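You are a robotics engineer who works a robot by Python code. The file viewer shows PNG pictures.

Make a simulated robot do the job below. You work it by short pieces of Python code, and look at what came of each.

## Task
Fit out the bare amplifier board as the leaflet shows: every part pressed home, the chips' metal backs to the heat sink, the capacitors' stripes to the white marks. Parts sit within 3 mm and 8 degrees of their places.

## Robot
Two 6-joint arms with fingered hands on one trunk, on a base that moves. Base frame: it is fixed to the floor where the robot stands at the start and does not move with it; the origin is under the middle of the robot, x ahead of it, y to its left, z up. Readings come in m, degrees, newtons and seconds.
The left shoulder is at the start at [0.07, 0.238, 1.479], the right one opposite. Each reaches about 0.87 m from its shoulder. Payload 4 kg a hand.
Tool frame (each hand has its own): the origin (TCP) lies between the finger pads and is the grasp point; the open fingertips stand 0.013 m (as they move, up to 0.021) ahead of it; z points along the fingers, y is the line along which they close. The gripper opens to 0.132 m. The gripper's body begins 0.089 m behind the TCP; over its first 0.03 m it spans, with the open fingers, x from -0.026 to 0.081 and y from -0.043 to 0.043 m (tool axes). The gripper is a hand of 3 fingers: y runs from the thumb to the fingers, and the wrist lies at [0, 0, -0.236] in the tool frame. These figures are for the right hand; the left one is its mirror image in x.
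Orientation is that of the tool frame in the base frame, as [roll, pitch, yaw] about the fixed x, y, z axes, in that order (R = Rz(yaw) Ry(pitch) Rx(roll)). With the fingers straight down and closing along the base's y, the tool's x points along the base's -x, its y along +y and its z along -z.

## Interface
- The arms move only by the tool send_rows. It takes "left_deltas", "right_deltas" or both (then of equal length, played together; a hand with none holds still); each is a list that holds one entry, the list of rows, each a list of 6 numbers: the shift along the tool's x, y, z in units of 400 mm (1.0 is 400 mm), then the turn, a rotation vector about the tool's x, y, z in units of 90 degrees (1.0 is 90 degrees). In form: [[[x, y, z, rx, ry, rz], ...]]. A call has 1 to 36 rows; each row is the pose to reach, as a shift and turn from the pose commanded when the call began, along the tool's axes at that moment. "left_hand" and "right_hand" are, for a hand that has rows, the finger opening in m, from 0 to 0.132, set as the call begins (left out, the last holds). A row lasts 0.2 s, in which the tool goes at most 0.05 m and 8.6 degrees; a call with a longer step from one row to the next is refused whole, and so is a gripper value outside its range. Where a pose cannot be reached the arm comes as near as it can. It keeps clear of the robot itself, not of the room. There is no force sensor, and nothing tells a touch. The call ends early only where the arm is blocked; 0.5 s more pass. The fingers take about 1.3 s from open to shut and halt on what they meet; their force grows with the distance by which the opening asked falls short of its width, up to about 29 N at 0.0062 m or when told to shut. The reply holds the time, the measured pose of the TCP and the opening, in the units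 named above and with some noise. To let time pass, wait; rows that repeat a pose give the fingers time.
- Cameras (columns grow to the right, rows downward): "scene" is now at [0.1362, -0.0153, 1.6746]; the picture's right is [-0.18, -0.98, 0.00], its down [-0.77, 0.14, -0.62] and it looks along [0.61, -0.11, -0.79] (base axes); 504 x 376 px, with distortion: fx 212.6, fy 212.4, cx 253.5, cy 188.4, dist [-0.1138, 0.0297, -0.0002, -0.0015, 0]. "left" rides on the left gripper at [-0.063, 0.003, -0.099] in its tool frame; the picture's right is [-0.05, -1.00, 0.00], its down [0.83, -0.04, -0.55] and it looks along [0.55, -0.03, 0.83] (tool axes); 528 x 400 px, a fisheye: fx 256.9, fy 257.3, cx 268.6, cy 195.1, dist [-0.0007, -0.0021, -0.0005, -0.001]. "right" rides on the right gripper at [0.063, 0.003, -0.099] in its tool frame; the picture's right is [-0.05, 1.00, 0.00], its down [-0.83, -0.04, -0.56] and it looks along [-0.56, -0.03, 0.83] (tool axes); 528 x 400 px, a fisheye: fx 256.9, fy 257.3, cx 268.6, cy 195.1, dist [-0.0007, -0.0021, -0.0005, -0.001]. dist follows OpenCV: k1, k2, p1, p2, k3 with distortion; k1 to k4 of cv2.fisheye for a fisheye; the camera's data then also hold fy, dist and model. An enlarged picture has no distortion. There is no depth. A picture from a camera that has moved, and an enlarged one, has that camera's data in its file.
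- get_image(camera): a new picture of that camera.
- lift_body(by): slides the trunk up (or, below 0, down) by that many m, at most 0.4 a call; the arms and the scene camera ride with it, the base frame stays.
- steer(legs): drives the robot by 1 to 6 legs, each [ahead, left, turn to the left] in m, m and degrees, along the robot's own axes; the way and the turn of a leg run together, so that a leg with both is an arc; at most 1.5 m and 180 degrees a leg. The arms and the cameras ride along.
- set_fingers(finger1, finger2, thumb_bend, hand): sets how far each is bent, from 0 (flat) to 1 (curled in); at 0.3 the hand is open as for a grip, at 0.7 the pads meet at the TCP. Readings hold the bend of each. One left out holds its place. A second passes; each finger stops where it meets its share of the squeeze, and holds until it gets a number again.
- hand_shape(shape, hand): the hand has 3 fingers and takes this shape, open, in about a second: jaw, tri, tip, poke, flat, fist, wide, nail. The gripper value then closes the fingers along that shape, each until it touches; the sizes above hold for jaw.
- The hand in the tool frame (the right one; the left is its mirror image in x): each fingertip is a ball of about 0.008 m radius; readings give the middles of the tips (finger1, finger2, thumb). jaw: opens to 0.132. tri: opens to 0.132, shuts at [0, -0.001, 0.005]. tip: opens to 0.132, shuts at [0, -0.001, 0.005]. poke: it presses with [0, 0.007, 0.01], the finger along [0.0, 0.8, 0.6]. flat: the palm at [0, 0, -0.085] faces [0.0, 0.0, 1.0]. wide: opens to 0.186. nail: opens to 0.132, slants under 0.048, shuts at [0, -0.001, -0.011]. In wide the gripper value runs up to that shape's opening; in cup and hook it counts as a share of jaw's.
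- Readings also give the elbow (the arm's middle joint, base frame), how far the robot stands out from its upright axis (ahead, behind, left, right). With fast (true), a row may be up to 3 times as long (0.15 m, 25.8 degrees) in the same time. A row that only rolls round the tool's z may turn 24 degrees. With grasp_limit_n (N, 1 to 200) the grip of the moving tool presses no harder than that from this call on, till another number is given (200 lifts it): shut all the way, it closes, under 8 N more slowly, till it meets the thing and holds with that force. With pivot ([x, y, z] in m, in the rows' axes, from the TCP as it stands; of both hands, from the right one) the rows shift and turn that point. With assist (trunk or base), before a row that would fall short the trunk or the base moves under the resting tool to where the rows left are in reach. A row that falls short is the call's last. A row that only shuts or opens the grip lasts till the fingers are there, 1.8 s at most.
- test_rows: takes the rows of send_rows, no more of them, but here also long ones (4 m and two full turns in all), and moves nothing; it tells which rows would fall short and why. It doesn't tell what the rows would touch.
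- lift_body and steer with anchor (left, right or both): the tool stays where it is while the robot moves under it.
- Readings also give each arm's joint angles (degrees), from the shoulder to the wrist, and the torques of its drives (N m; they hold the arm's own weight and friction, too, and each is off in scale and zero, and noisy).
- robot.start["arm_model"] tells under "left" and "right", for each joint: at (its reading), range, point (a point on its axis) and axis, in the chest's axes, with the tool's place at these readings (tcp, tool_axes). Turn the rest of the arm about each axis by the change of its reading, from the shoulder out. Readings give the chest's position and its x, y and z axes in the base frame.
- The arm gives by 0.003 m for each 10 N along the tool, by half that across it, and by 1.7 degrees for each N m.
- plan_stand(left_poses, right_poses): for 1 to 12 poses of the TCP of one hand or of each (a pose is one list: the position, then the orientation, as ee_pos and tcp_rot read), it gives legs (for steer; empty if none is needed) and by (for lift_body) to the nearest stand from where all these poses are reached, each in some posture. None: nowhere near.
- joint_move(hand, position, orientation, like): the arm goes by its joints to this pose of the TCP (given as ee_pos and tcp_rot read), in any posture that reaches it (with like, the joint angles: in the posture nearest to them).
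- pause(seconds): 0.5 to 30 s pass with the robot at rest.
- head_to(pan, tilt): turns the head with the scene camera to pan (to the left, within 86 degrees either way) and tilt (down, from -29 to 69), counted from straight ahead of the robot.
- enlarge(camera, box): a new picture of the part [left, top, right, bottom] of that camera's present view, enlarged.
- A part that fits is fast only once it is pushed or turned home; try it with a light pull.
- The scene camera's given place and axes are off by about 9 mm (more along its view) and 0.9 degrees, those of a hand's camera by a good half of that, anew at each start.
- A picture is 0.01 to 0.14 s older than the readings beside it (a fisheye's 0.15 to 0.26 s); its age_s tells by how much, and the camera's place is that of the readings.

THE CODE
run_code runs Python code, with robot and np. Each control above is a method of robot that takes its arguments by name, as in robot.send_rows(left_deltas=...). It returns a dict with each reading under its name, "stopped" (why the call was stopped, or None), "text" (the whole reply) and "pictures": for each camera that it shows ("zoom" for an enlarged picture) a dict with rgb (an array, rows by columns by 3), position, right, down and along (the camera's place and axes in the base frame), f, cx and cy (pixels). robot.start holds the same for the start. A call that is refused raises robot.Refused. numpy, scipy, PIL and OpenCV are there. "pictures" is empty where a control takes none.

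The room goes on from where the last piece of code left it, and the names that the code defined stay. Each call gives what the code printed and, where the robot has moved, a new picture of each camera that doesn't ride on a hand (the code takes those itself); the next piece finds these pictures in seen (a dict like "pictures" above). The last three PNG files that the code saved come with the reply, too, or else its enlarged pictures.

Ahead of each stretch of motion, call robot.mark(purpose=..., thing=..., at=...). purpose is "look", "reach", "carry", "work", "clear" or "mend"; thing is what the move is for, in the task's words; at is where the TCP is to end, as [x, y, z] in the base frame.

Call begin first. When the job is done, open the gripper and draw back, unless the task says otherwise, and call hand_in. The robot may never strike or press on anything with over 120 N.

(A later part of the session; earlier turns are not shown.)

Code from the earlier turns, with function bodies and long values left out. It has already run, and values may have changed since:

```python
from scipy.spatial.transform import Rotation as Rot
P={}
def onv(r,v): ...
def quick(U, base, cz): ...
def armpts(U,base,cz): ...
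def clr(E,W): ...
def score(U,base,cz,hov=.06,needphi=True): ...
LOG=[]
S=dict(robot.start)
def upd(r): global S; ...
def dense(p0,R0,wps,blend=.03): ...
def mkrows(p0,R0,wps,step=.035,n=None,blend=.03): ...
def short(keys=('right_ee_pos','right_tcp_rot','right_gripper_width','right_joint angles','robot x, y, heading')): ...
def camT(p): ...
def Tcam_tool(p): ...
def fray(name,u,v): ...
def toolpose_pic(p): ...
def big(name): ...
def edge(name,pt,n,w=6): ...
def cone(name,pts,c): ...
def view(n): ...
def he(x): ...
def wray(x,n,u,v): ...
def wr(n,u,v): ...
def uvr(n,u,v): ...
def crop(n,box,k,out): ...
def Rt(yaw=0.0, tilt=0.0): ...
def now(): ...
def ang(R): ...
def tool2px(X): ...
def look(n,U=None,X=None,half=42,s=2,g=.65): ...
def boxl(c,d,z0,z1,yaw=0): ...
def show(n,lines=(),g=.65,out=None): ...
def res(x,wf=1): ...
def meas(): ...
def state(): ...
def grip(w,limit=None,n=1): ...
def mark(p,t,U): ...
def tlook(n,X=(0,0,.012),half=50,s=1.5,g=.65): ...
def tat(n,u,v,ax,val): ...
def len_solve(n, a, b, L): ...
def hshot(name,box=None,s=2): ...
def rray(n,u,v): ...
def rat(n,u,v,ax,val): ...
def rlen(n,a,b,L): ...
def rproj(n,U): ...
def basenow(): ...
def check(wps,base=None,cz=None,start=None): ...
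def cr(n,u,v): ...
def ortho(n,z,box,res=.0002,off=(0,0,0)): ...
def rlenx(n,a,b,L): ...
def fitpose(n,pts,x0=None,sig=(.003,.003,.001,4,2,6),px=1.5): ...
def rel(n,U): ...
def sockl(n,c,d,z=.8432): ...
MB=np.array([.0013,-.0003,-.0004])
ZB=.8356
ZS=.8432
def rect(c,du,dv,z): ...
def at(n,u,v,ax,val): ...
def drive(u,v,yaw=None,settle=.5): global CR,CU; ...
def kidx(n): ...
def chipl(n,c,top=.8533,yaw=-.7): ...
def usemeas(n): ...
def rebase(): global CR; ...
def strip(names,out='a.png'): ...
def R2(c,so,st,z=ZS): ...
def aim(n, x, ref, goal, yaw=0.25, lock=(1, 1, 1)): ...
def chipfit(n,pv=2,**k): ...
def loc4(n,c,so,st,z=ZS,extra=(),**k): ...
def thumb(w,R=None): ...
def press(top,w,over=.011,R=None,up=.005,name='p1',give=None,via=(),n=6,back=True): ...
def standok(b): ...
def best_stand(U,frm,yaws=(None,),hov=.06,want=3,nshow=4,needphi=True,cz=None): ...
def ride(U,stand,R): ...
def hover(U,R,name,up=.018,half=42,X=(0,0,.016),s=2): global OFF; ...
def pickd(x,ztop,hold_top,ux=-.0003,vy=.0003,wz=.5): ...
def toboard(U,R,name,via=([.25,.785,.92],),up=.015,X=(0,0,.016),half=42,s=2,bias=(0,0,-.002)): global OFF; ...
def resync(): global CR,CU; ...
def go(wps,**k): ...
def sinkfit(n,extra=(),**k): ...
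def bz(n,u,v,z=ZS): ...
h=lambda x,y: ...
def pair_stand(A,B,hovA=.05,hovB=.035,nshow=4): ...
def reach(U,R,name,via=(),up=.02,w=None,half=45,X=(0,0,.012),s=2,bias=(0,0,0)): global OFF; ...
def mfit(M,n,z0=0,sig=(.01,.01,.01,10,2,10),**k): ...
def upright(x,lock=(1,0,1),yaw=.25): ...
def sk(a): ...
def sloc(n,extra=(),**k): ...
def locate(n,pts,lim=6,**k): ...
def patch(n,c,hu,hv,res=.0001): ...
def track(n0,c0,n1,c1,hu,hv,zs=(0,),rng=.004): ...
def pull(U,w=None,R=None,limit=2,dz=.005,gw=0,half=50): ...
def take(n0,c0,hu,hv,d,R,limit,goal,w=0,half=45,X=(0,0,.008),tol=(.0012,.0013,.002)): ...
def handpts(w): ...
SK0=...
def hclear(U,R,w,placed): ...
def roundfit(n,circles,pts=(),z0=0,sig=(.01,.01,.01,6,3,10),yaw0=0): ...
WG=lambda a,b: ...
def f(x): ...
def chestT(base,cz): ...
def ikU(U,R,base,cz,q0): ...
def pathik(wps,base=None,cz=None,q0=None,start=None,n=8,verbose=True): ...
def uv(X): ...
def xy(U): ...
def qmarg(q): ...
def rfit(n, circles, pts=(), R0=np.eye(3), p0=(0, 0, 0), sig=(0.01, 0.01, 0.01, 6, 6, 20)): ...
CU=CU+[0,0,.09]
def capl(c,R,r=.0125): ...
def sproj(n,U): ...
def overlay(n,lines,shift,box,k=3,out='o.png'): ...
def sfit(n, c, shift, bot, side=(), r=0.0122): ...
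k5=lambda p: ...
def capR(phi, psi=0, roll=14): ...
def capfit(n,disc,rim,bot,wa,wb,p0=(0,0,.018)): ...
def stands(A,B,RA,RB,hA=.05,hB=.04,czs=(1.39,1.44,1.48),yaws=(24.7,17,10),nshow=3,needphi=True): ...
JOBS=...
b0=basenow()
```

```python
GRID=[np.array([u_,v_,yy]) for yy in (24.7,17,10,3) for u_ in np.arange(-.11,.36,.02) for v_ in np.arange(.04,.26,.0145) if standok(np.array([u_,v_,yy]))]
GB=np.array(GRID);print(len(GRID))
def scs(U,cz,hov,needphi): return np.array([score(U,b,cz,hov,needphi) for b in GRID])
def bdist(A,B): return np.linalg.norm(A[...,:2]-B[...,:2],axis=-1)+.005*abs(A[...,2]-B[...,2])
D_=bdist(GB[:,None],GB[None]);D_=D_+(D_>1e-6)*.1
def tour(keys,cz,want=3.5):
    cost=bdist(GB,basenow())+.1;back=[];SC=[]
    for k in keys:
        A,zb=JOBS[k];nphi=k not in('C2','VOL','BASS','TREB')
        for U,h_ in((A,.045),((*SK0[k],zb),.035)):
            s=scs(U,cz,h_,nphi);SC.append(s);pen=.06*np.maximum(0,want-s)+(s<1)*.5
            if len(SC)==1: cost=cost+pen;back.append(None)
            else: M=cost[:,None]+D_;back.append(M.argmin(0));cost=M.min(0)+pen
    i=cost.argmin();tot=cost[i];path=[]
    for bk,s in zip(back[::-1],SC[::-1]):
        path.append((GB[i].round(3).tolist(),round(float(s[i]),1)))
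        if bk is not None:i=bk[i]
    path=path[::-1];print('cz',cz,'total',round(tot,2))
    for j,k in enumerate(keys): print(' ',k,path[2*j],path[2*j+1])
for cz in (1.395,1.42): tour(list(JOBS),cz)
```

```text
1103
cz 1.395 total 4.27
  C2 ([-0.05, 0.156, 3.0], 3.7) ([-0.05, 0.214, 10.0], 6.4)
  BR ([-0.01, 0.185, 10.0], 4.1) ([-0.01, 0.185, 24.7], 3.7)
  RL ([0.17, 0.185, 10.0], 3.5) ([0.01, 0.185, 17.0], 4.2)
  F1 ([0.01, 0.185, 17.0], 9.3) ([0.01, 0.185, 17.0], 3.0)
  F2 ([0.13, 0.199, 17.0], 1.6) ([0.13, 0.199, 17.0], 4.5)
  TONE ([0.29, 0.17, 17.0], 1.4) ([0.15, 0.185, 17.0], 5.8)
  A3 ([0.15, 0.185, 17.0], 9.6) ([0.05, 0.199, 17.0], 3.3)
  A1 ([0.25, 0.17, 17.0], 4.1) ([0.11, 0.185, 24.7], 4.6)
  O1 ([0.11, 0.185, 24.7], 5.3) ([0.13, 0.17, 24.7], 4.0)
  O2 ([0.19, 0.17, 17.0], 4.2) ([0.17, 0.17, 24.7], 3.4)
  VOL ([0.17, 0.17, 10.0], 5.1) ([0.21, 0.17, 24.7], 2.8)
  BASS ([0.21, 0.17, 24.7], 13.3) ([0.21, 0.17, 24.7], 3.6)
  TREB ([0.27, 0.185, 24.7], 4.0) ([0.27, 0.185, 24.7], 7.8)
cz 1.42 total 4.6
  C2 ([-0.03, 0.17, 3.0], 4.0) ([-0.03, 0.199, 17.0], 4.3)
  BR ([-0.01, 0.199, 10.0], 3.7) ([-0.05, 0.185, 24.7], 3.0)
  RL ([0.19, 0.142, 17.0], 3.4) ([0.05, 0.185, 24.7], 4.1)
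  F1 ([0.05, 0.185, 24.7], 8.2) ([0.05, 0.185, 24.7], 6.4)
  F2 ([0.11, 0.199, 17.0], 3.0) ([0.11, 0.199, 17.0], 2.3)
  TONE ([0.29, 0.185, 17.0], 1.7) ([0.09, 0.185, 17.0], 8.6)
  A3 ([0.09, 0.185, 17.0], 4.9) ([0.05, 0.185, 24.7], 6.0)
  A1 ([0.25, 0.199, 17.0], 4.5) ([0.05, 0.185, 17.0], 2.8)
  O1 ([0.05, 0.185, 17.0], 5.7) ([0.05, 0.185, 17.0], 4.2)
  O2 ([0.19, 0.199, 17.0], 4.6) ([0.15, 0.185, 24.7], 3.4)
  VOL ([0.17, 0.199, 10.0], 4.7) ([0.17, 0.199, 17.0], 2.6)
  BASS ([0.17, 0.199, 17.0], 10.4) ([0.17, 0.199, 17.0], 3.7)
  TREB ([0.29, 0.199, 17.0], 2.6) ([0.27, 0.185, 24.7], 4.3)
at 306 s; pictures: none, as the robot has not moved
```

```python
mark('reach','second capacitor',[.6096,.5714,.858])
upd(robot.lift_body(by=.028));CU=CU+[0,0,.028];print(S['chest position'])
drive(-.04,.156,3)
rebase();OFF=meas()[0]+MB-CU;Rq=Rt(-90,0)
W=[(np.array([.55,.61,.925])-OFF,Rq),(np.array([.6112,.5714,.905])-OFF,Rq),(np.array([.6112,.5714,.888])-OFF,Rq)]
pathik(W);print(go(W,test=True))
```

```text
[0.1747, 0.0802, 1.3928]
base [-0.0401  0.1543  3.1   ] cmd [0.1856 0.783  0.952 ] meas-cmd mm [-1.6 -5.5 -0.8] ang [-103.98   -3.25    1.17] w 0.0347 q [38.7, 3.8, 0.0, 61.5, 6.0, -101.0, -74.2] t 308.2
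 at [0.55  0.616 0.926] q [  12.   51.    0.   65.   50.  -86. -107.] err 0.0 clr 0.363 elbow [0.439 0.322 1.204]
 at [0.612 0.577 0.906] q [  11.   55.    0.   54.   55.  -79. -117.] err 0.0 clr 0.402 elbow [0.452 0.314 1.218]
 at [0.612 0.577 0.889] q [  13.   53.    0.   50.   53.  -78. -119.] err 0.0 clr 0.391 elbow [0.444 0.322 1.21 ]
 min [  10.    9.    0.   50.   11. -102. -119.] max [ 36.  55.   0.  74.  55. -78. -78.] maxstep 7.0 err 0.0 clr 0.135
every row is in reach
right fingertips at the last pose, as now bent (base frame): [[0.693, -0.421, 0.888], [0.716, -0.414, 0.887], [0.718, -0.467, 0.889]]
at 308 s; pictures: scene
```

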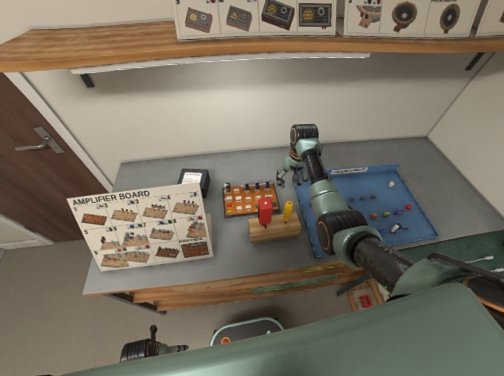

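```python
go(W,blend=.04,hold=3)
hshot('b1',[200,80,340,220],2);show('b1');usemeas('b1');print(meas()[0]+MB)
```

```text
cmd [0.6115 0.5772 0.8892] meas-cmd mm [ 0.8 -5.2  2.3] ang [-90.14  -0.15  -0.63] w 0.0347 q [8.7, 54.6, 0.0, 53.6, 55.1, -77.7, -116.3] t 312.9
[0.6136 0.5717 0.891 ]
at 313 s; pictures: scene, b1.png
```

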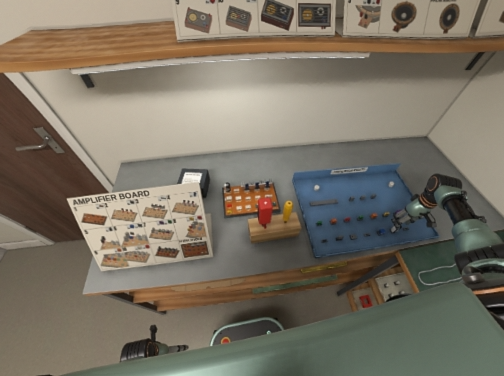

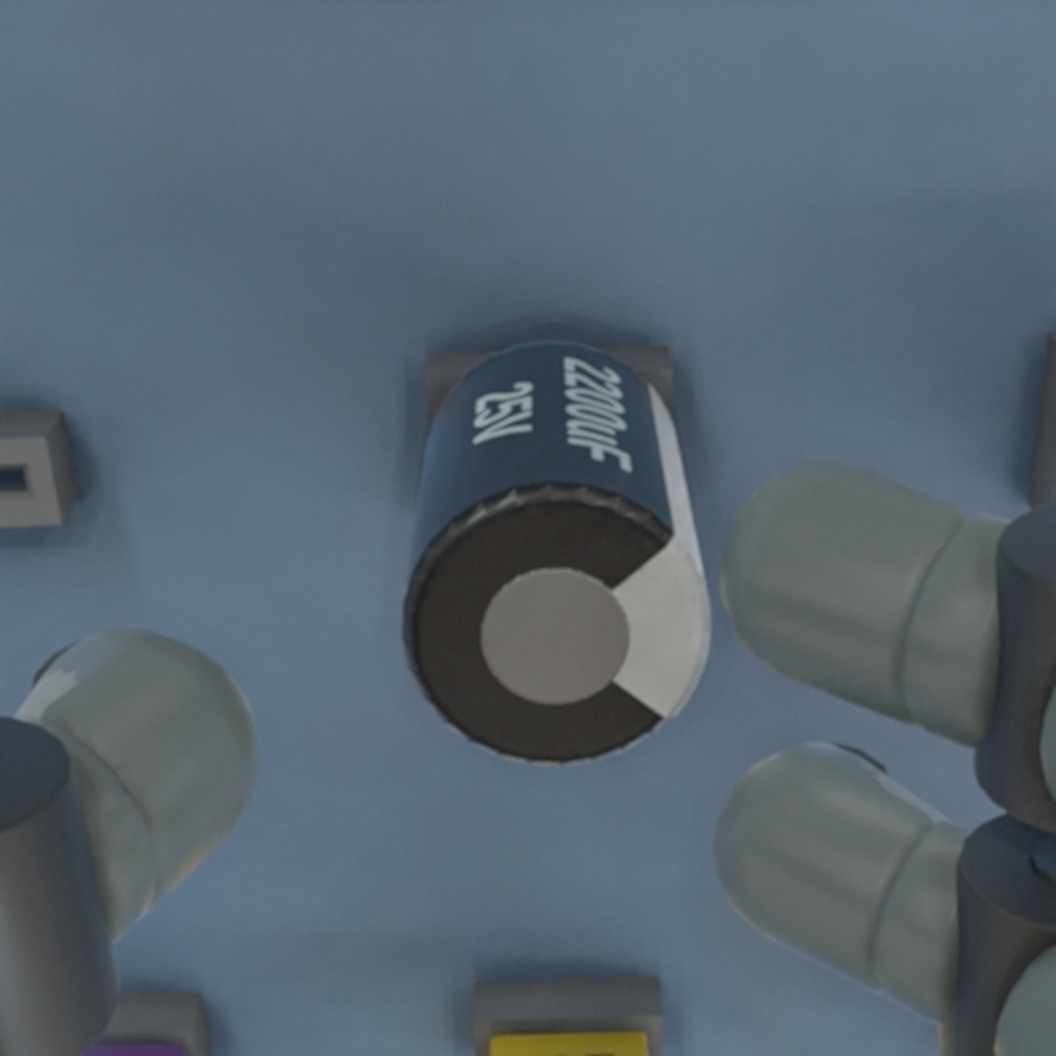

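```python
P['b1']['T']=meas()[0]+MB
p,Rc_=capfit('b1',[(481,636),(555,568),(629,636),(555,704),(611,590),(611,681)],[(403,625),(555,483),(555,765),(447,530),(447,722)],[(550,340),(490,355),(452,383),(610,352),(648,383)],(665,719),(675,534),p0=(0,0,-.02))
```

```text
b1 pos mm [ -5.49  -0.29 -19.92] rot [-1.36 -0.14 -0.92] rms 1.54
top [0.6081 0.5714 0.8711] tips [0.6083 0.5704 0.8256] in tool [0.0001 0.0056 0.0199] [-0.015 -0.003 -1.   ]
at 313 s; pictures: none, as the robot has not moved
```

```python
d=np.array([-.0033,-.0002,-.0325])
go([CU+d*[1,1,.3],CU+d],step=.012,blend=.005,hold=2)
hshot('b2',[200,100,340,240],2);show('b2');usemeas('b2');P['b2']['T']=meas()[0]+MB
```

```text
cmd [0.6082 0.577  0.8567] meas-cmd mm [-1.2 -5.6  3.3] ang [-90.13  -0.12  -0.61] w 0.0347 q [11.7, 50.6, 0.0, 47.8, 51.2, -74.8, -119.1] t 314.3
at 314 s; pictures: scene, b2.png
```

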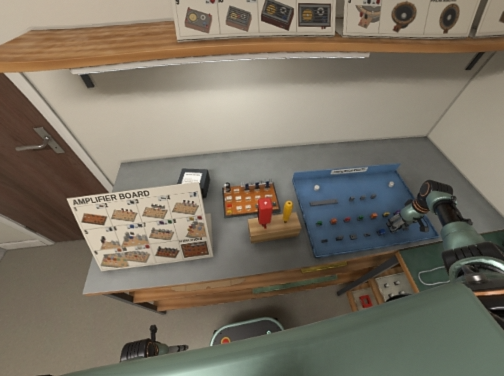

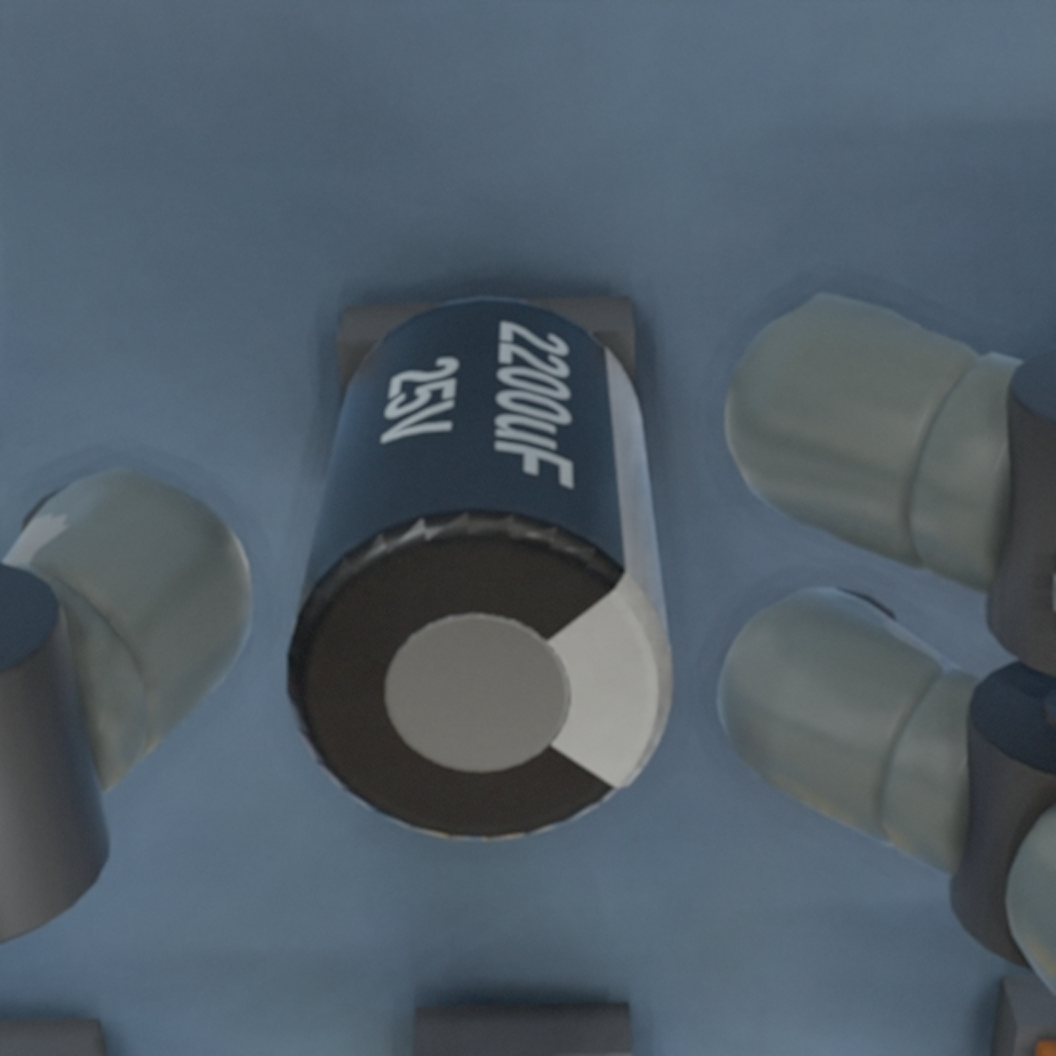

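```python
p,Rc_=capfit('b2',[(385,692),(477,613),(570,692),(477,772),(548,640),(550,746)],[(287,675),(478,511),(478,839),(340,565),(345,792)],[(487,297),(420,314),(372,348),(560,313),(604,347)],(622,788),(628,571),p0=(0,0,.012))
e=np.array([p[0]+.0022,p[1],0]);print(e);assert np.abs(e).max()<.0035
go([CU+e],n=1,hold=1,quiet=True)
grip(.009,limit=10,n=2)
hshot('b3',[200,100,340,240],1);show('b3');usemeas('b3')
mark('carry','second capacitor to socket C2',[-.054,.8173,.87])
go([CU+[0,0,.03],(np.array([.56,.62,.925]),Rt(-90,0)),(np.array([.30,.77,.935]),Rt(-90,0))],blend=.03,hold=0,limit=200,step=.04)
hshot('b4',[200,100,340,240],1);show('b4');usemeas('b4');strip(['b3','b4']);print(S['right_fingertips'])
```

```text
b2 pos mm [-0.07 -0.59 12.19] rot [-0.79 -0.03 -0.42] rms 1.7
top [0.6083 0.5706 0.8718] tips [0.6083 0.5699 0.8263] in tool [ 0.0007  0.     -0.0122] [-0.006 -0.005 -1.   ]
[ 0.0021 -0.0006  0.    ]
cmd [0.6103 0.5765 0.8567] meas-cmd mm [-0.3 -6.5  3.6] ang [-90.14  -0.17  -0.69] w 0.0197 q [12.2, 50.7, 0.0, 46.9, 51.2, -74.6, -119.9] t 316.1
tips [[0.0121, 0.0173, 0.0051], [-0.0123, 0.0153, 0.0053], [0.0001, -0.0171, 0.0028]] [0.65, 0.65, 0.64]
cmd [0.3   0.77  0.935] meas-cmd mm [ 0.4 -4.2  2.9] ang [-90.13  -0.05  -0.72] w 0.019 q [36.2, 15.5, 0.0, 60.8, 12.1, -98.3, -94.3] t 319.9
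[[0.0118, 0.0159, 0.0048], [-0.0123, 0.0153, 0.0053], [0.0, -0.0145, 0.0035]]
at 320 s; pictures: scene, a.png
```

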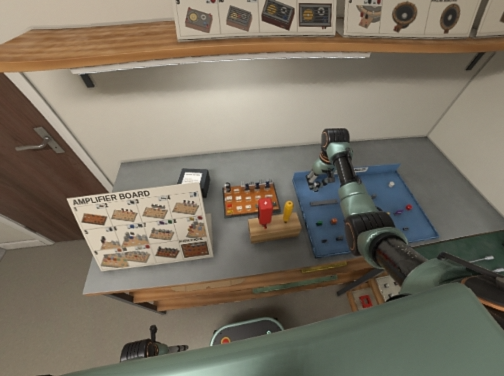

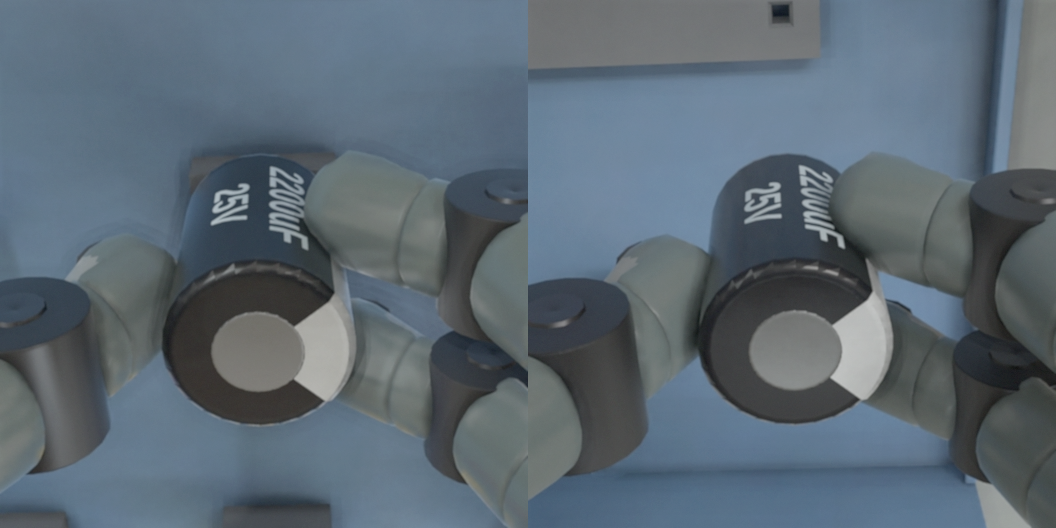

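```python
def both(L,frm=None,n=5,fine=True):
    cz=S['chest position'][2];out=[];frm=basenow() if frm is None else frm
    for yy in (5,8,11,14,17,20,23,26):
        for u_ in np.arange(-.11,.34,.015):
            for v_ in np.arange(.14,.25,.01):
                b=np.array([u_,v_,yy])
                if standok(b):
                    s=[]
                    for U,h_,nphi in L:
                        s.append(round(float(score(U,b,cz,h_,nphi)),1))
                        if s[-1]<-5: break
                    out.append((min(s),s,b))
    out.sort(key=lambda t:-t[0])
    for o in out[:n]: print(o[1],o[2].round(3),[quick(U,o[2],cz).round(0).tolist() for U,_,_ in L] if o[0]>-5 else '')
both([((-.054,.8173,.870),.03,False),((.3603,.5725,.848),.04,True)])
```

```text
[1.3, 1.7] [-0.05  0.23  5.  ] [[42.0, -19.0, 36.0, 75.0, 1.0, 22.0], [-24.0, 47.0, 104.0, 72.0, 1.0, 11.0]]
[1.4, 1.3] [-0.02  0.23  8.  ] [[42.0, -19.0, 36.0, 75.0, 1.0, 25.0], [-28.0, 48.0, 108.0, 71.0, 1.0, 18.0]]
[2.5, 0.5] [-0.065  0.23   5.   ] [[40.0, -18.0, 40.0, 77.0, 1.0, 20.0], [-25.0, 50.0, 102.0, 70.0, 1.0, 11.0]]
[0.5, 1.0] [-0.05  0.24  5.  ] [[38.0, -19.0, 42.0, 77.0, 1.0, 21.0], [-26.0, 49.0, 105.0, 70.0, 1.0, 13.0]]
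[3.3, 0.4] [-0.035  0.22   8.   ] [[44.0, -17.0, 34.0, 74.0, 1.0, 23.0], [-27.0, 49.0, 105.0, 70.0, 1.0, 16.0]]
at 320 s; pictures: none, as the robot has not moved
```

```python
drive(-.035,.221,8)
rebase();OFF=meas()[0]+MB-CU+[.001,-.002,-.003];Rq=Rt(-89.5,0)
W=[(np.array([.14,.803,.935])-OFF,Rq),(np.array([-.03,.808,.925])-OFF,Rq),(np.array([-.0535,.8173,.905])-OFF,Rq),(np.array([-.0535,.8173,.882])-OFF,Rq)]
pathik(W);go(W,blend=.03,hold=3)
hshot('b5',[200,100,340,240],2);show('b5');usemeas('b5');print(meas()[0]+MB)
```

```text
base [-0.0332  0.2277  8.4   ] cmd [0.2486 0.8722 0.935 ] meas-cmd mm [  3.8 -10.7   2.6] ang [-85.3   -0.09  -0.77] w 0.019 q [36.2, 15.5, 0.0, 60.9, 12.2, -98.3, -94.3] t 321.5
 at [0.134 0.816 0.936] q [  28.    2.    0.   77.    2. -104.  -83.] err 0.0 clr 0.07 elbow [0.176 0.506 1.123]
 at [-0.036  0.821  0.926] q [ 36. -17.   0.  57. -14. -95. -73.] err 0.0 clr 0.068 elbow [0.067 0.521 1.166]
 at [-0.06   0.83   0.906] q [ 42. -18.   0.  44. -13. -87. -69.] err 0.0 clr 0.078 elbow [0.061 0.541 1.187]
 at [-0.06   0.83   0.883] q [ 44. -17.   0.  37. -13. -82. -68.] err 0.0 clr 0.071 elbow [0.063 0.548 1.193]
 min [  28.  -18.    0.   37.  -14. -104.  -93.] max [ 44.  14.   0.  77.  11. -82. -68.] maxstep 4.0 err 0.0 clr 0.051
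cmd [-0.0596  0.8303  0.8828] meas-cmd mm [ 75.2 -26.5  48.6] ang [-89.44   0.11  -0.66] w 0.019 q [30.4, -13.6, 0.0, 69.8, -12.4, -101.1, -77.9] t 323.8
["right hand out of reach, approached as far as the arm can: row 9 (row 9: the arm would meet the robot's body; short by 0.036 m and 0.0 degrees)"]
Traceback (most recent call last):
  File "code172", line 5, in <module>
    pathik(W);go(W,blend=.03,hold=3)
              ~~^^^^^^^^^^^^^^^^^^^^
  File "code65", line 8, in go
    print(bad);resync();raise RuntimeError('move fell short')
                        ^^^^^^^^^^^^^^^^^^^^^^^^^^^^^^^^^^^^^
RuntimeError: move fell short
at 324 s; pictures: scene
```

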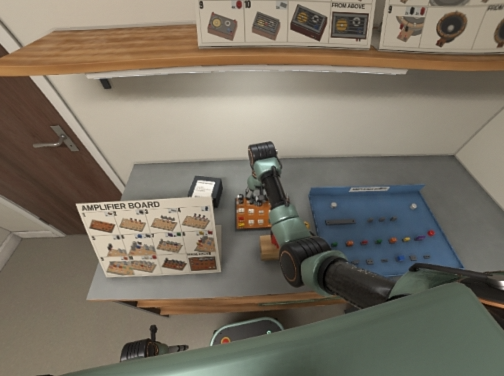

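```python
def score(U,base,cz,hov=.06,needphi=True):
    m=99
    for dz in(-.005,hov):
        o=armpts([U[0],U[1],U[2]+dz],base,cz)
        if o is None:return -99
        q,E,W=o
        m=min(m,q[1]+12,(q[2]-25)/2,(112-q[3]),(70-q[1])/2,(138-q[2])/2,(q[5]-9) if needphi else 99,(clr(E,W)-.03)*500,(q[0]+60)/2)
    return m
print(min(l['right_joint angles'][1] for l in LOG),sorted(set(round(l['right_joint angles'][1]) for l in LOG))[:8],max(l['right_joint angles'][1] for l in LOG))
both([((-.054,.8173,.870),.03,False),((.3603,.5725,.848),.035,True)])
both([((-.054,.8173,.870),.03,False)],n=2)
both([((.3603,.5725,.848),.035,True),((*SK0['BR'],.859),.03,True)])
state()
```

```text
-13.6 [-14, -10, -9, -4, -3, -2, -1, 0] 54.9
[0.4, 0.5] [-0.08  0.18 11.  ] [[48.0, -8.0, 29.0, 72.0, 1.0, 19.0], [-26.0, 57.0, 95.0, 64.0, 1.0, 11.0]]
[1.2, 0.4] [-0.065  0.19  11.   ] [[46.0, -10.0, 32.0, 74.0, 1.0, 20.0], [-28.0, 57.0, 99.0, 64.0, 1.0, 14.0]]
[0.0, -0.4] [-0.095  0.21   8.   ] [[39.0, -11.0, 44.0, 78.0, 1.0, 17.0], [-28.0, 58.0, 97.0, 63.0, 1.0, 9.0]]
[-0.6, 0.5] [-0.05  0.2  11.  ] [[44.0, -12.0, 35.0, 75.0, 1.0, 22.0], [-30.0, 56.0, 102.0, 64.0, 1.0, 17.0]]
[-0.6, 0.3] [-0.02  0.19 14.  ] [[49.0, -11.0, 27.0, 71.0, 1.0, 25.0], [-32.0, 56.0, 104.0, 64.0, 1.0, 22.0]]
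[10.2] [-0.11  0.16 20.  ] [[38.0, 4.0, 47.0, 80.0, 1.0, 17.0]]
[10.1] [-0.095  0.15  23.   ] [[38.0, 6.0, 47.0, 80.0, 1.0, 18.0]]
[1.0, -0.4] [-0.08  0.24  5.  ] [[-28.0, 54.0, 102.0, 66.0, 1.0, 11.0], [46.0, -12.0, 29.0, 71.0, 1.0, 16.0]]
[-0.4, -0.3] [-0.065  0.23   8.   ] [[-32.0, 57.0, 103.0, 63.0, 1.0, 16.0], [47.0, -10.0, 28.0, 70.0, 1.0, 18.0]]
[-0.5, 1.0] [-0.095  0.24   5.   ] [[-29.0, 56.0, 100.0, 64.0, 1.0, 9.0], [44.0, -10.0, 33.0, 73.0, 1.0, 15.0]]
[-2.2, 2.4] [-0.11  0.24  5.  ] [[-29.0, 59.0, 98.0, 62.0, 1.0, 8.0], [43.0, -9.0, 36.0, 74.0, 1.0, 13.0]]
[-2.3, -0.7] [-0.095  0.22   8.   ] [[-31.0, 60.0, 98.0, 61.0, 1.0, 11.0], [48.0, -7.0, 27.0, 70.0, 1.0, 15.0]]
cmd [0.0156 0.8038 0.9315] meas-cmd mm [0. 0. 0.] ang [-89.44   0.11  -0.66] w 0.019 q [30.4, -13.6, 0.0, 69.8, -12.4, -101.1, -77.9] t 323.8
at 324 s; pictures: none, as the robot has not moved
```

```python
cz=S['chest position'][2]
for b in [(-.06,.2,13),(-.075,.21,12),(-.05,.2,15),(-.08,.2,15),(-.09,.212,11)]:
    b=np.array(b);print(b,standok(b))
    for U in [(-.054,.8173,.868),(.3603,.5725,.846),(.3603,.5725,.88),(*SK0['BR'],.857)]:
        q=quick(U,b,cz);print('   ',U,None if q is None else q.round(0))
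```

```text
[-0.06  0.2  13.  ] True
    (-0.054, 0.8173, 0.868) [40. -9. 43. 78.  1. 21.]
    (0.3603, 0.5725, 0.846) [-36.  62. 101.  57.   1.  19.]
    (0.3603, 0.5725, 0.88) [-48.  82. 107.  45.   1.  29.]
    (-0.0201, 0.8554, 0.857) None
[-0.075  0.21  12.   ] True
    (-0.054, 0.8173, 0.868) [37. -9. 48. 80.  1. 19.]
    (0.3603, 0.5725, 0.846) [-37.  64. 100.  55.   1.  18.]
    (0.3603, 0.5725, 0.88) None
    (-0.0201, 0.8554, 0.857) [48. -5. 28. 70.  1. 17.]
[-0.05  0.2  15.  ] True
    (-0.054, 0.8173, 0.868) [39. -8. 45. 79.  1. 22.]
    (0.3603, 0.5725, 0.846) [-41.  66. 103.  53.   1.  23.]
    (0.3603, 0.5725, 0.88) None
    (-0.0201, 0.8554, 0.857) [51. -4. 22. 67.  1. 19.]
[-0.08  0.2  15.  ] True
    (-0.054, 0.8173, 0.868) [36. -6. 51. 81.  1. 19.]
    (0.3603, 0.5725, 0.846) [-45.  72.  99.  46.   1.  20.]
    (0.3603, 0.5725, 0.88) None
    (-0.0201, 0.8554, 0.857) [45. -1. 32. 72.  1. 16.]
[-0.09   0.212 11.   ] True
    (-0.054, 0.8173, 0.868) [36. -9. 50. 81.  1. 18.]
    (0.3603, 0.5725, 0.846) [-36.  64.  98.  55.   1.  14.]
    (0.3603, 0.5725, 0.88) None
    (-0.0201, 0.8554, 0.857) [47. -4. 30. 71.  1. 15.]
at 324 s; pictures: none, as the robot has not moved
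```

```python
drive(-.03,.203,15.5)
def gos(W,**k):
    t=go(W,test=True,**{a:b for a,b in k.items() if a in('step','n','blend')})
    assert t.startswith('every row is in reach'),t
    return go(W,**k)
rebase();OFF=meas()[0]+MB-CU;Rq=Rt(-89.5,0)
W=[(np.array([-.0535,.8173,.908])-OFF,Rq),(np.array([-.0535,.8173,.882])-OFF,Rq)]
pathik(W);gos(W,blend=.02,hold=3,step=.02)
hshot('b5',[200,100,340,240],2);show('b5');usemeas('b5');print(meas()[0]+MB)
```

```text
base [-0.0322  0.2023 14.8   ] cmd [-0.0482  0.7805  0.9315] meas-cmd mm [-2.1  0.1  0.6] ang [-82.49   0.22  -0.51] w 0.0189 q [30.4, -13.6, 0.0, 69.8, -12.3, -101.1, -78.0] t 325.3
 at [-0.053  0.817  0.908] q [ 38. -11.   0.  54.  -9. -92. -69.] err 0.0 clr 0.062 elbow [0.066 0.524 1.163]
 at [-0.053  0.817  0.882] q [ 39. -10.   0.  48.  -8. -87. -69.] err 0.0 clr 0.055 elbow [0.067 0.528 1.166]
 min [  31.  -13.    0.   48.  -12. -100.  -77.] max [ 39. -10.   0.  68.  -8. -87. -69.] maxstep 2.0 err 0.0 clr 0.055
cmd [-0.0527  0.8175  0.8818] meas-cmd mm [-1.8 -0.1  0.3] ang [-89.57   0.14  -0.2 ] w 0.0186 q [39.1, -10.5, 0.0, 47.2, -8.3, -86.9, -68.5] t 327.3
[-0.0532  0.8171  0.8818]
at 327 s; pictures: scene, b5.png
```

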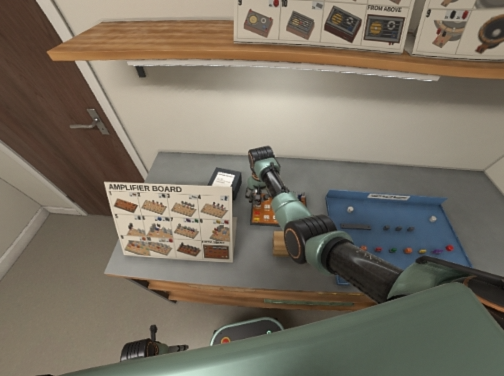

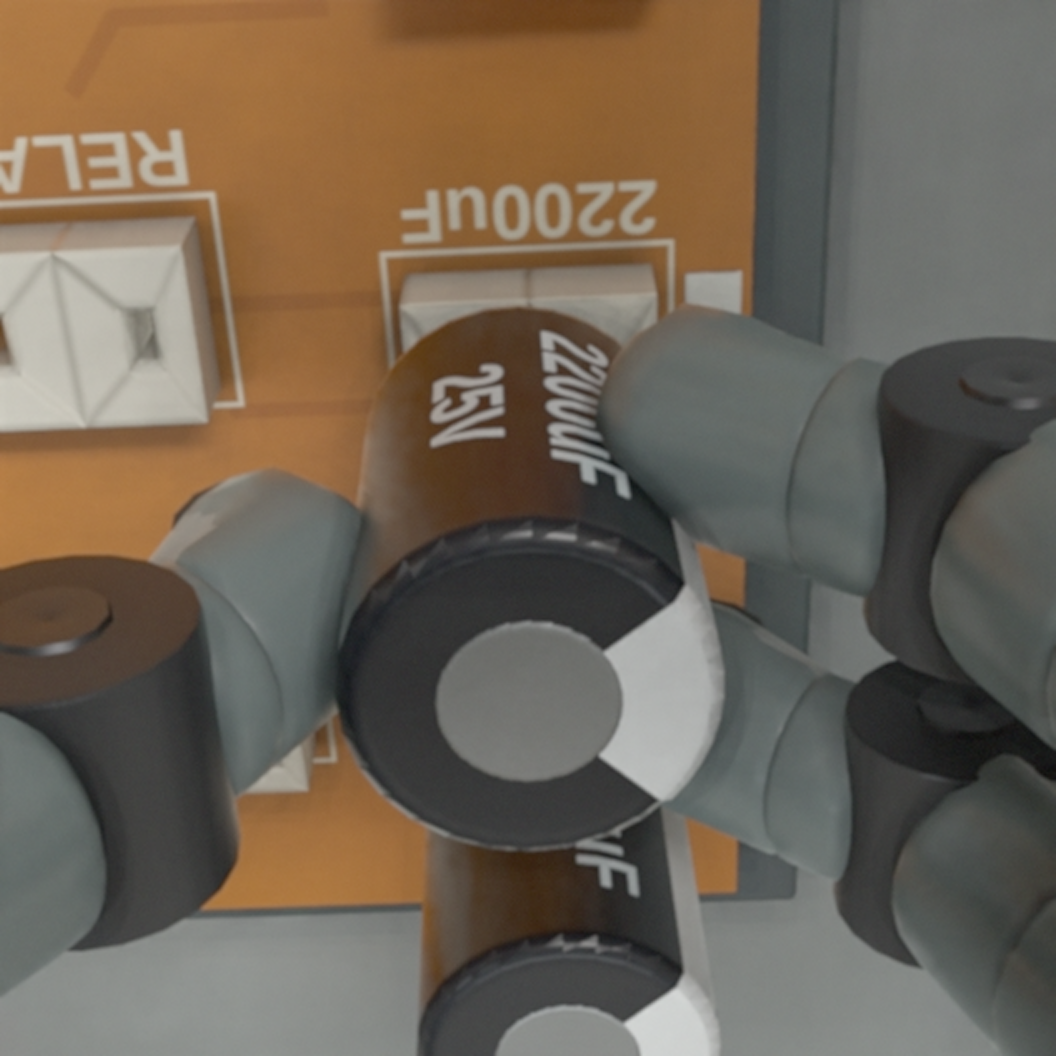

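```python
T=locate('b5',[((-.0429,.8073,ZB),(383,254)),((-.0689,.807,ZB),(673,241)),((-.0285,.8012,ZB),(214,194)),((-.0285,.8212,ZB),(241,405)),((-.0271,.8193,ZS),(208,423)),((-.076,.8812,ZB),(737,891)),((-.0333,.8618,ZB),(334,761))])
p,Rc_=capfit('b5',[(436,701),(529,620),(622,701),(529,782),(603,651),(599,756)],[(336,690),(530,518),(527,851),(390,573),(392,802)],[(527,308),(455,324),(403,356),(590,320),(622,344)],(662,801),(686,581),p0=(0,0,.012))
```

```text
b5 TCP in board frame [-0.0523  0.8173  0.882 ] minus reading [0.9 0.2 0.2] minus cmd [ 0.4 -0.1  0.2] rms 1.6
b5 pos mm [-3.27 -0.5  13.07] rot [ 0.35 -1.18 -2.62] rms 2.2
top [-0.0555  0.8168  0.895 ] tips [-0.0546  0.8171  0.8496] in tool [ 0.0005  0.0032 -0.0131] [ 0.006  0.017 -1.   ]
at 327 s; pictures: none, as the robot has not moved
```

```python
x=np.r_[p,np.degrees(Rot.from_matrix(Rc_).as_rotvec())]
U,Rn=aim('b5',x,(0,0,-.0455),(-.0561,.8170,.8385));print(U-CU)
gos([(U+[0,0,.007],Rn),U],n=6,blend=.002,hold=2)
hshot('b6',[200,100,340,240],2);show('b6');usemeas('b6');print(S['right_fingertips'],meas()[0]+MB,S['right_joint torques'])
```

```text
[-0.0009  0.0002 -0.0111]
cmd [-0.0535  0.8177  0.8707] meas-cmd mm [-1.6  1.2  5.1] ang [-86.63  -1.06   0.49] w 0.0187 q [39.8, -9.9, 0.0, 44.8, -6.5, -85.0, -71.6] t 329.0
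[[0.0118, 0.016, 0.0038], [-0.0123, 0.0147, 0.0046], [0.0, -0.0145, 0.0035]] [-0.0538  0.8186  0.8754] [10.07, -1.8, 0.25, 4.15, 0.21, 0.48, 0.03]
at 329 s; pictures: scene, b6.png
```

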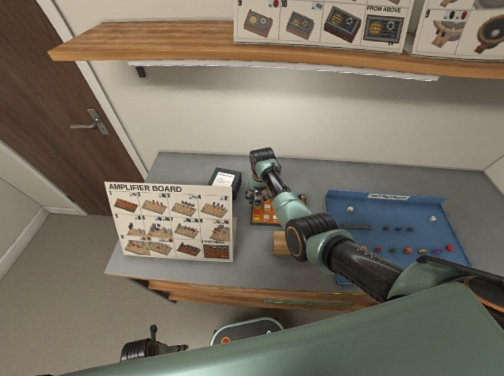

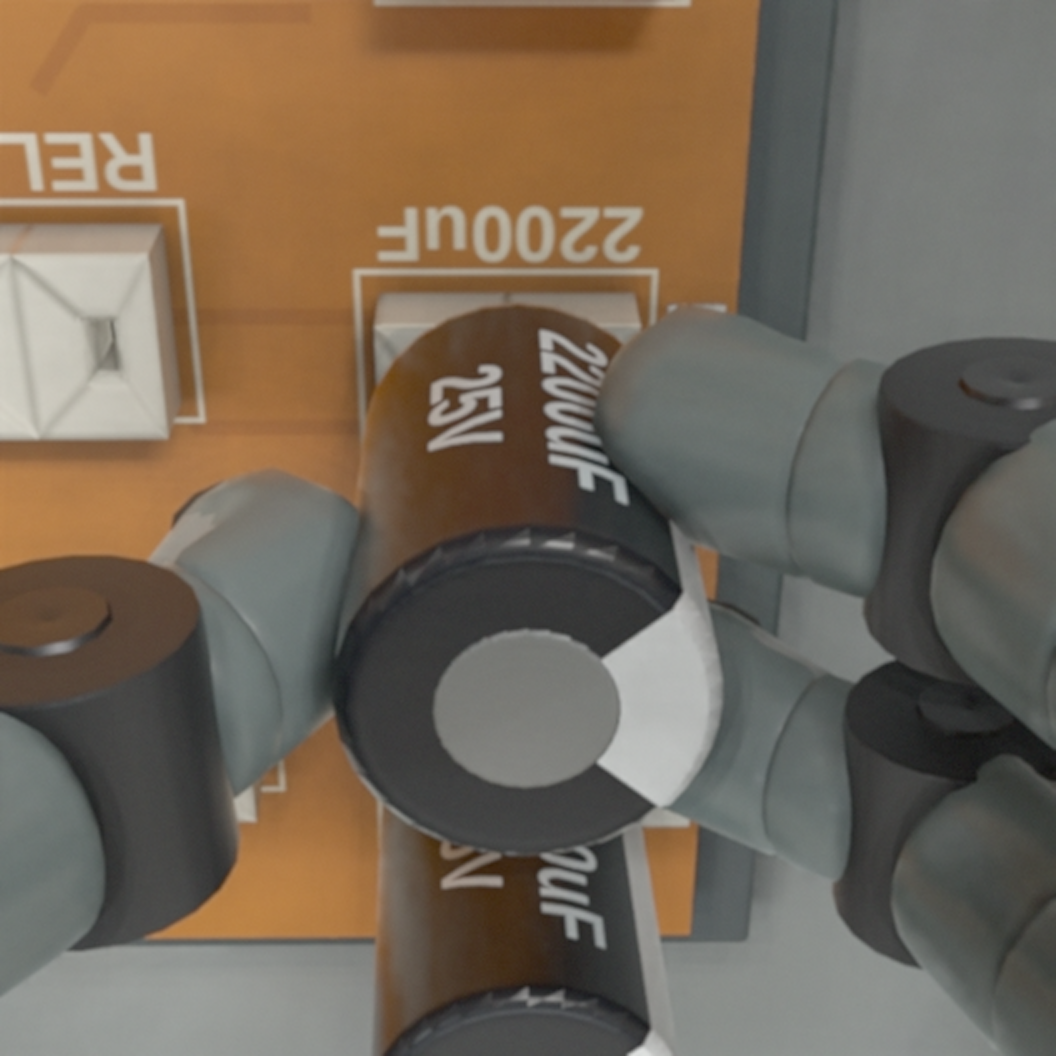

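```python
T=locate('b6',[((-.0429,.8073,ZB),(357,272)),((-.0689,.807,ZB),(656,272)),((-.0285,.8012,ZB),(182,202)),((-.0285,.8212,ZB),(203,421)),((-.0271,.8193,ZS),(167,438)),((-.076,.8812,ZB),(691,934)),((-.0333,.8618,ZB),(283,789))])
p,Rc_=capfit('b6',[(433,708),(527,628),(620,708),(527,788),(601,658),(597,762)],[(333,697),(528,526),(525,856),(387,580),(389,807)],[(520,306),(450,322),(398,354),(585,319),(620,345)],(660,807),(684,590),p0=(0,0,.012))
```

```text
b6 TCP in board frame [-0.0538  0.8177  0.8759] minus reading [ 0.  -1.   0.6] minus cmd [-0.2 -0.   5.2] rms 2.1
b6 pos mm [-2.81 -0.36 13.63] rot [-0.9  -0.4   0.07] rms 1.99
top [-0.0566  0.8173  0.8896] tips [-0.0562  0.8166  0.8441] in tool [ 0.0003  0.0031 -0.0136] [-0.01   0.024 -1.   ]
at 329 s; pictures: none, as the robot has not moved
```

```python
mark('work','press capacitor home in C2',[-.054,.8177,.868]);CU0=CU.copy()
go([CU+[.0003,.0003,-.006],CU+[.0036,-.002,-.020]],n=10,hold=2,blend=.003)
hshot('b7',[200,100,340,240],2);show('b7');usemeas('b7');print(S['right_fingertips'],meas()[0]+MB,S['right_joint torques'])
```

```text
cmd [-0.0499  0.8157  0.8507] meas-cmd mm [-5.   2.4 18.2] ang [-86.55  -0.78   1.42] w 0.0207 q [40.5, -9.4, 0.0, 41.8, -5.9, -82.0, -71.7] t 331.5
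[[0.0118, 0.016, 0.0038], [-0.0123, 0.0147, 0.0046], [0.0, -0.0148, 0.0023]] [-0.0537  0.8178  0.8685] [0.74, 0.91, 0.26, -1.01, -0.44, 1.47, 0.07]
at 332 s; pictures: scene, b7.png
```

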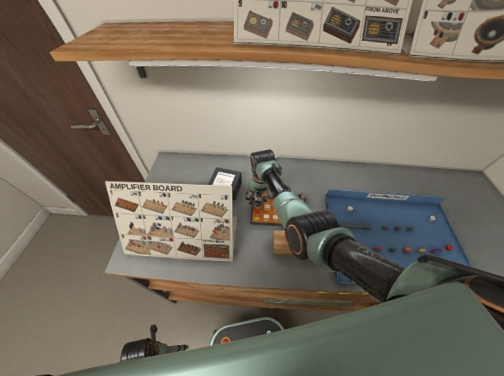

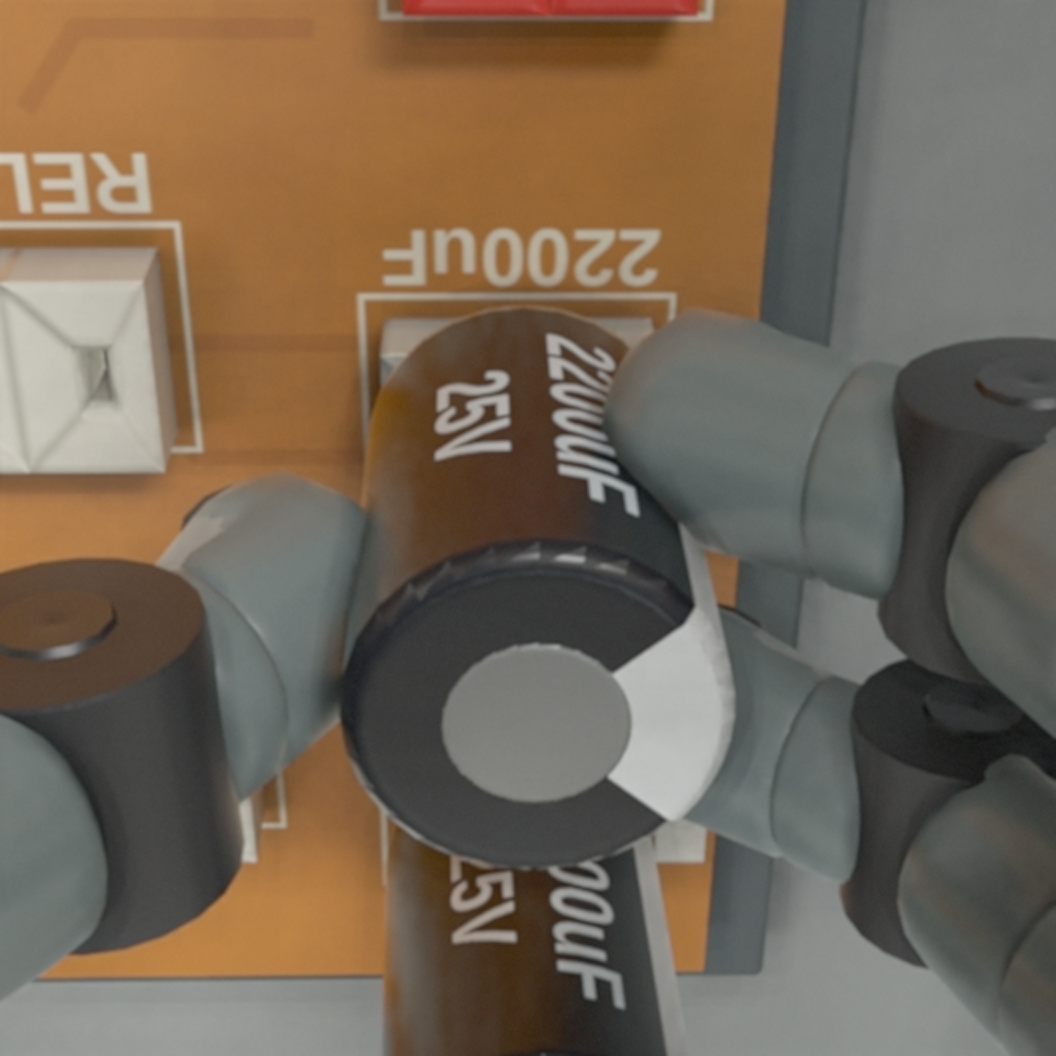

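```python
T=locate('b7',[((-.0429,.8073,ZB),(361,297)),((-.0689,.807,ZB),(674,297)),((-.0285,.8012,ZB),(178,225)),((-.0285,.8212,ZB),(200,451)),((-.0271,.8193,ZS),(164,472)),((-.076,.8812,ZB),(703,971)),((-.0333,.8618,ZB),(284,826))])
p,Rc_=capfit('b7',[(442,723),(537,643),(631,723),(537,803),(612,673),(607,777)],[(341,712),(537,539),(535,871),(396,594),(398,821)],[(525,308),(455,323),(403,357),(592,321),(628,346)],(672,821),(696,604),p0=(0,0,.012))
assert abs((p+T)[2]-.8826)<.0015
go([np.array([CU0[0]+.0005,CU0[1],.868]),np.array([CU0[0]-.0005,CU0[1]+.0005,.8740])],n=7,hold=2,blend=.001);print(S['right_joint torques'],meas()[0]+MB)
hshot('b8',[200,100,340,240],1);show('b8')
```

```text
b7 TCP in board frame [-0.0527  0.8177  0.8685] minus reading [ 1.  -0.1 -0. ] minus cmd [-2.8  2.  17.8] rms 1.8
b7 pos mm [-3.29 -0.69 15.58] rot [-0.93 -0.13  0.39] rms 2.04
top [-0.056  0.817  0.884] tips [-0.0559  0.8163  0.8385] in tool [ 0.0004  0.0037 -0.0155] [-0.024  0.026 -0.999]
cmd [-0.054   0.8182  0.874 ] meas-cmd mm [-2.3  0.7 -1.3] ang [-86.52  -1.09   0.3 ] w 0.0191 q [39.7, -9.9, 0.0, 44.2, -6.6, -84.5, -71.6] t 333.5
[16.3, -3.62, 0.23, 7.91, 0.41, 0.82, 0.11] [-0.055   0.8186  0.8723]
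at 334 s; pictures: scene, b8.png
```

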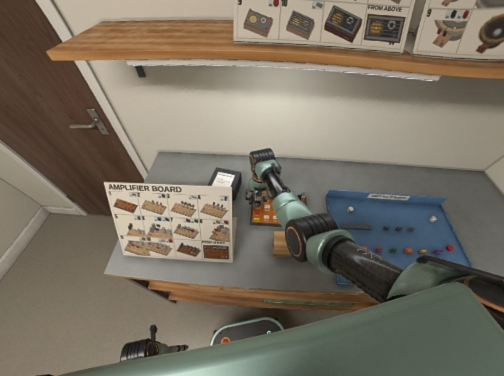

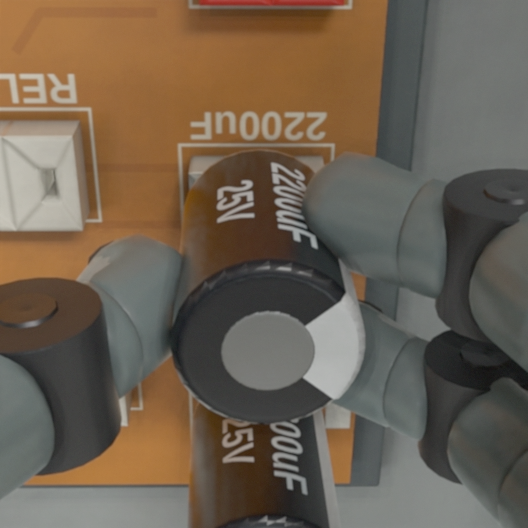

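```python
mark('clear','capacitor C2',[-.04,.825,.925])
go([CU+[0,0,-.002]],grip=.033,n=1,hold=2,quiet=True)
go([CU+[0,0,.03],CU+[.012,.012,.053]],hold=1,blend=.015,step=.02)
hshot('b9',[205,70,365,230],2);show('b9');usemeas('b9')
```

```text
cmd [-0.042   0.8302  0.925 ] meas-cmd mm [-1.7  0.7 -0.6] ang [-86.6   -1.     0.53] w 0.0334 q [39.9, -9.0, 0.0, 54.0, -5.8, -94.1, -73.1] t 335.8
at 336 s; pictures: scene, b9.png
```

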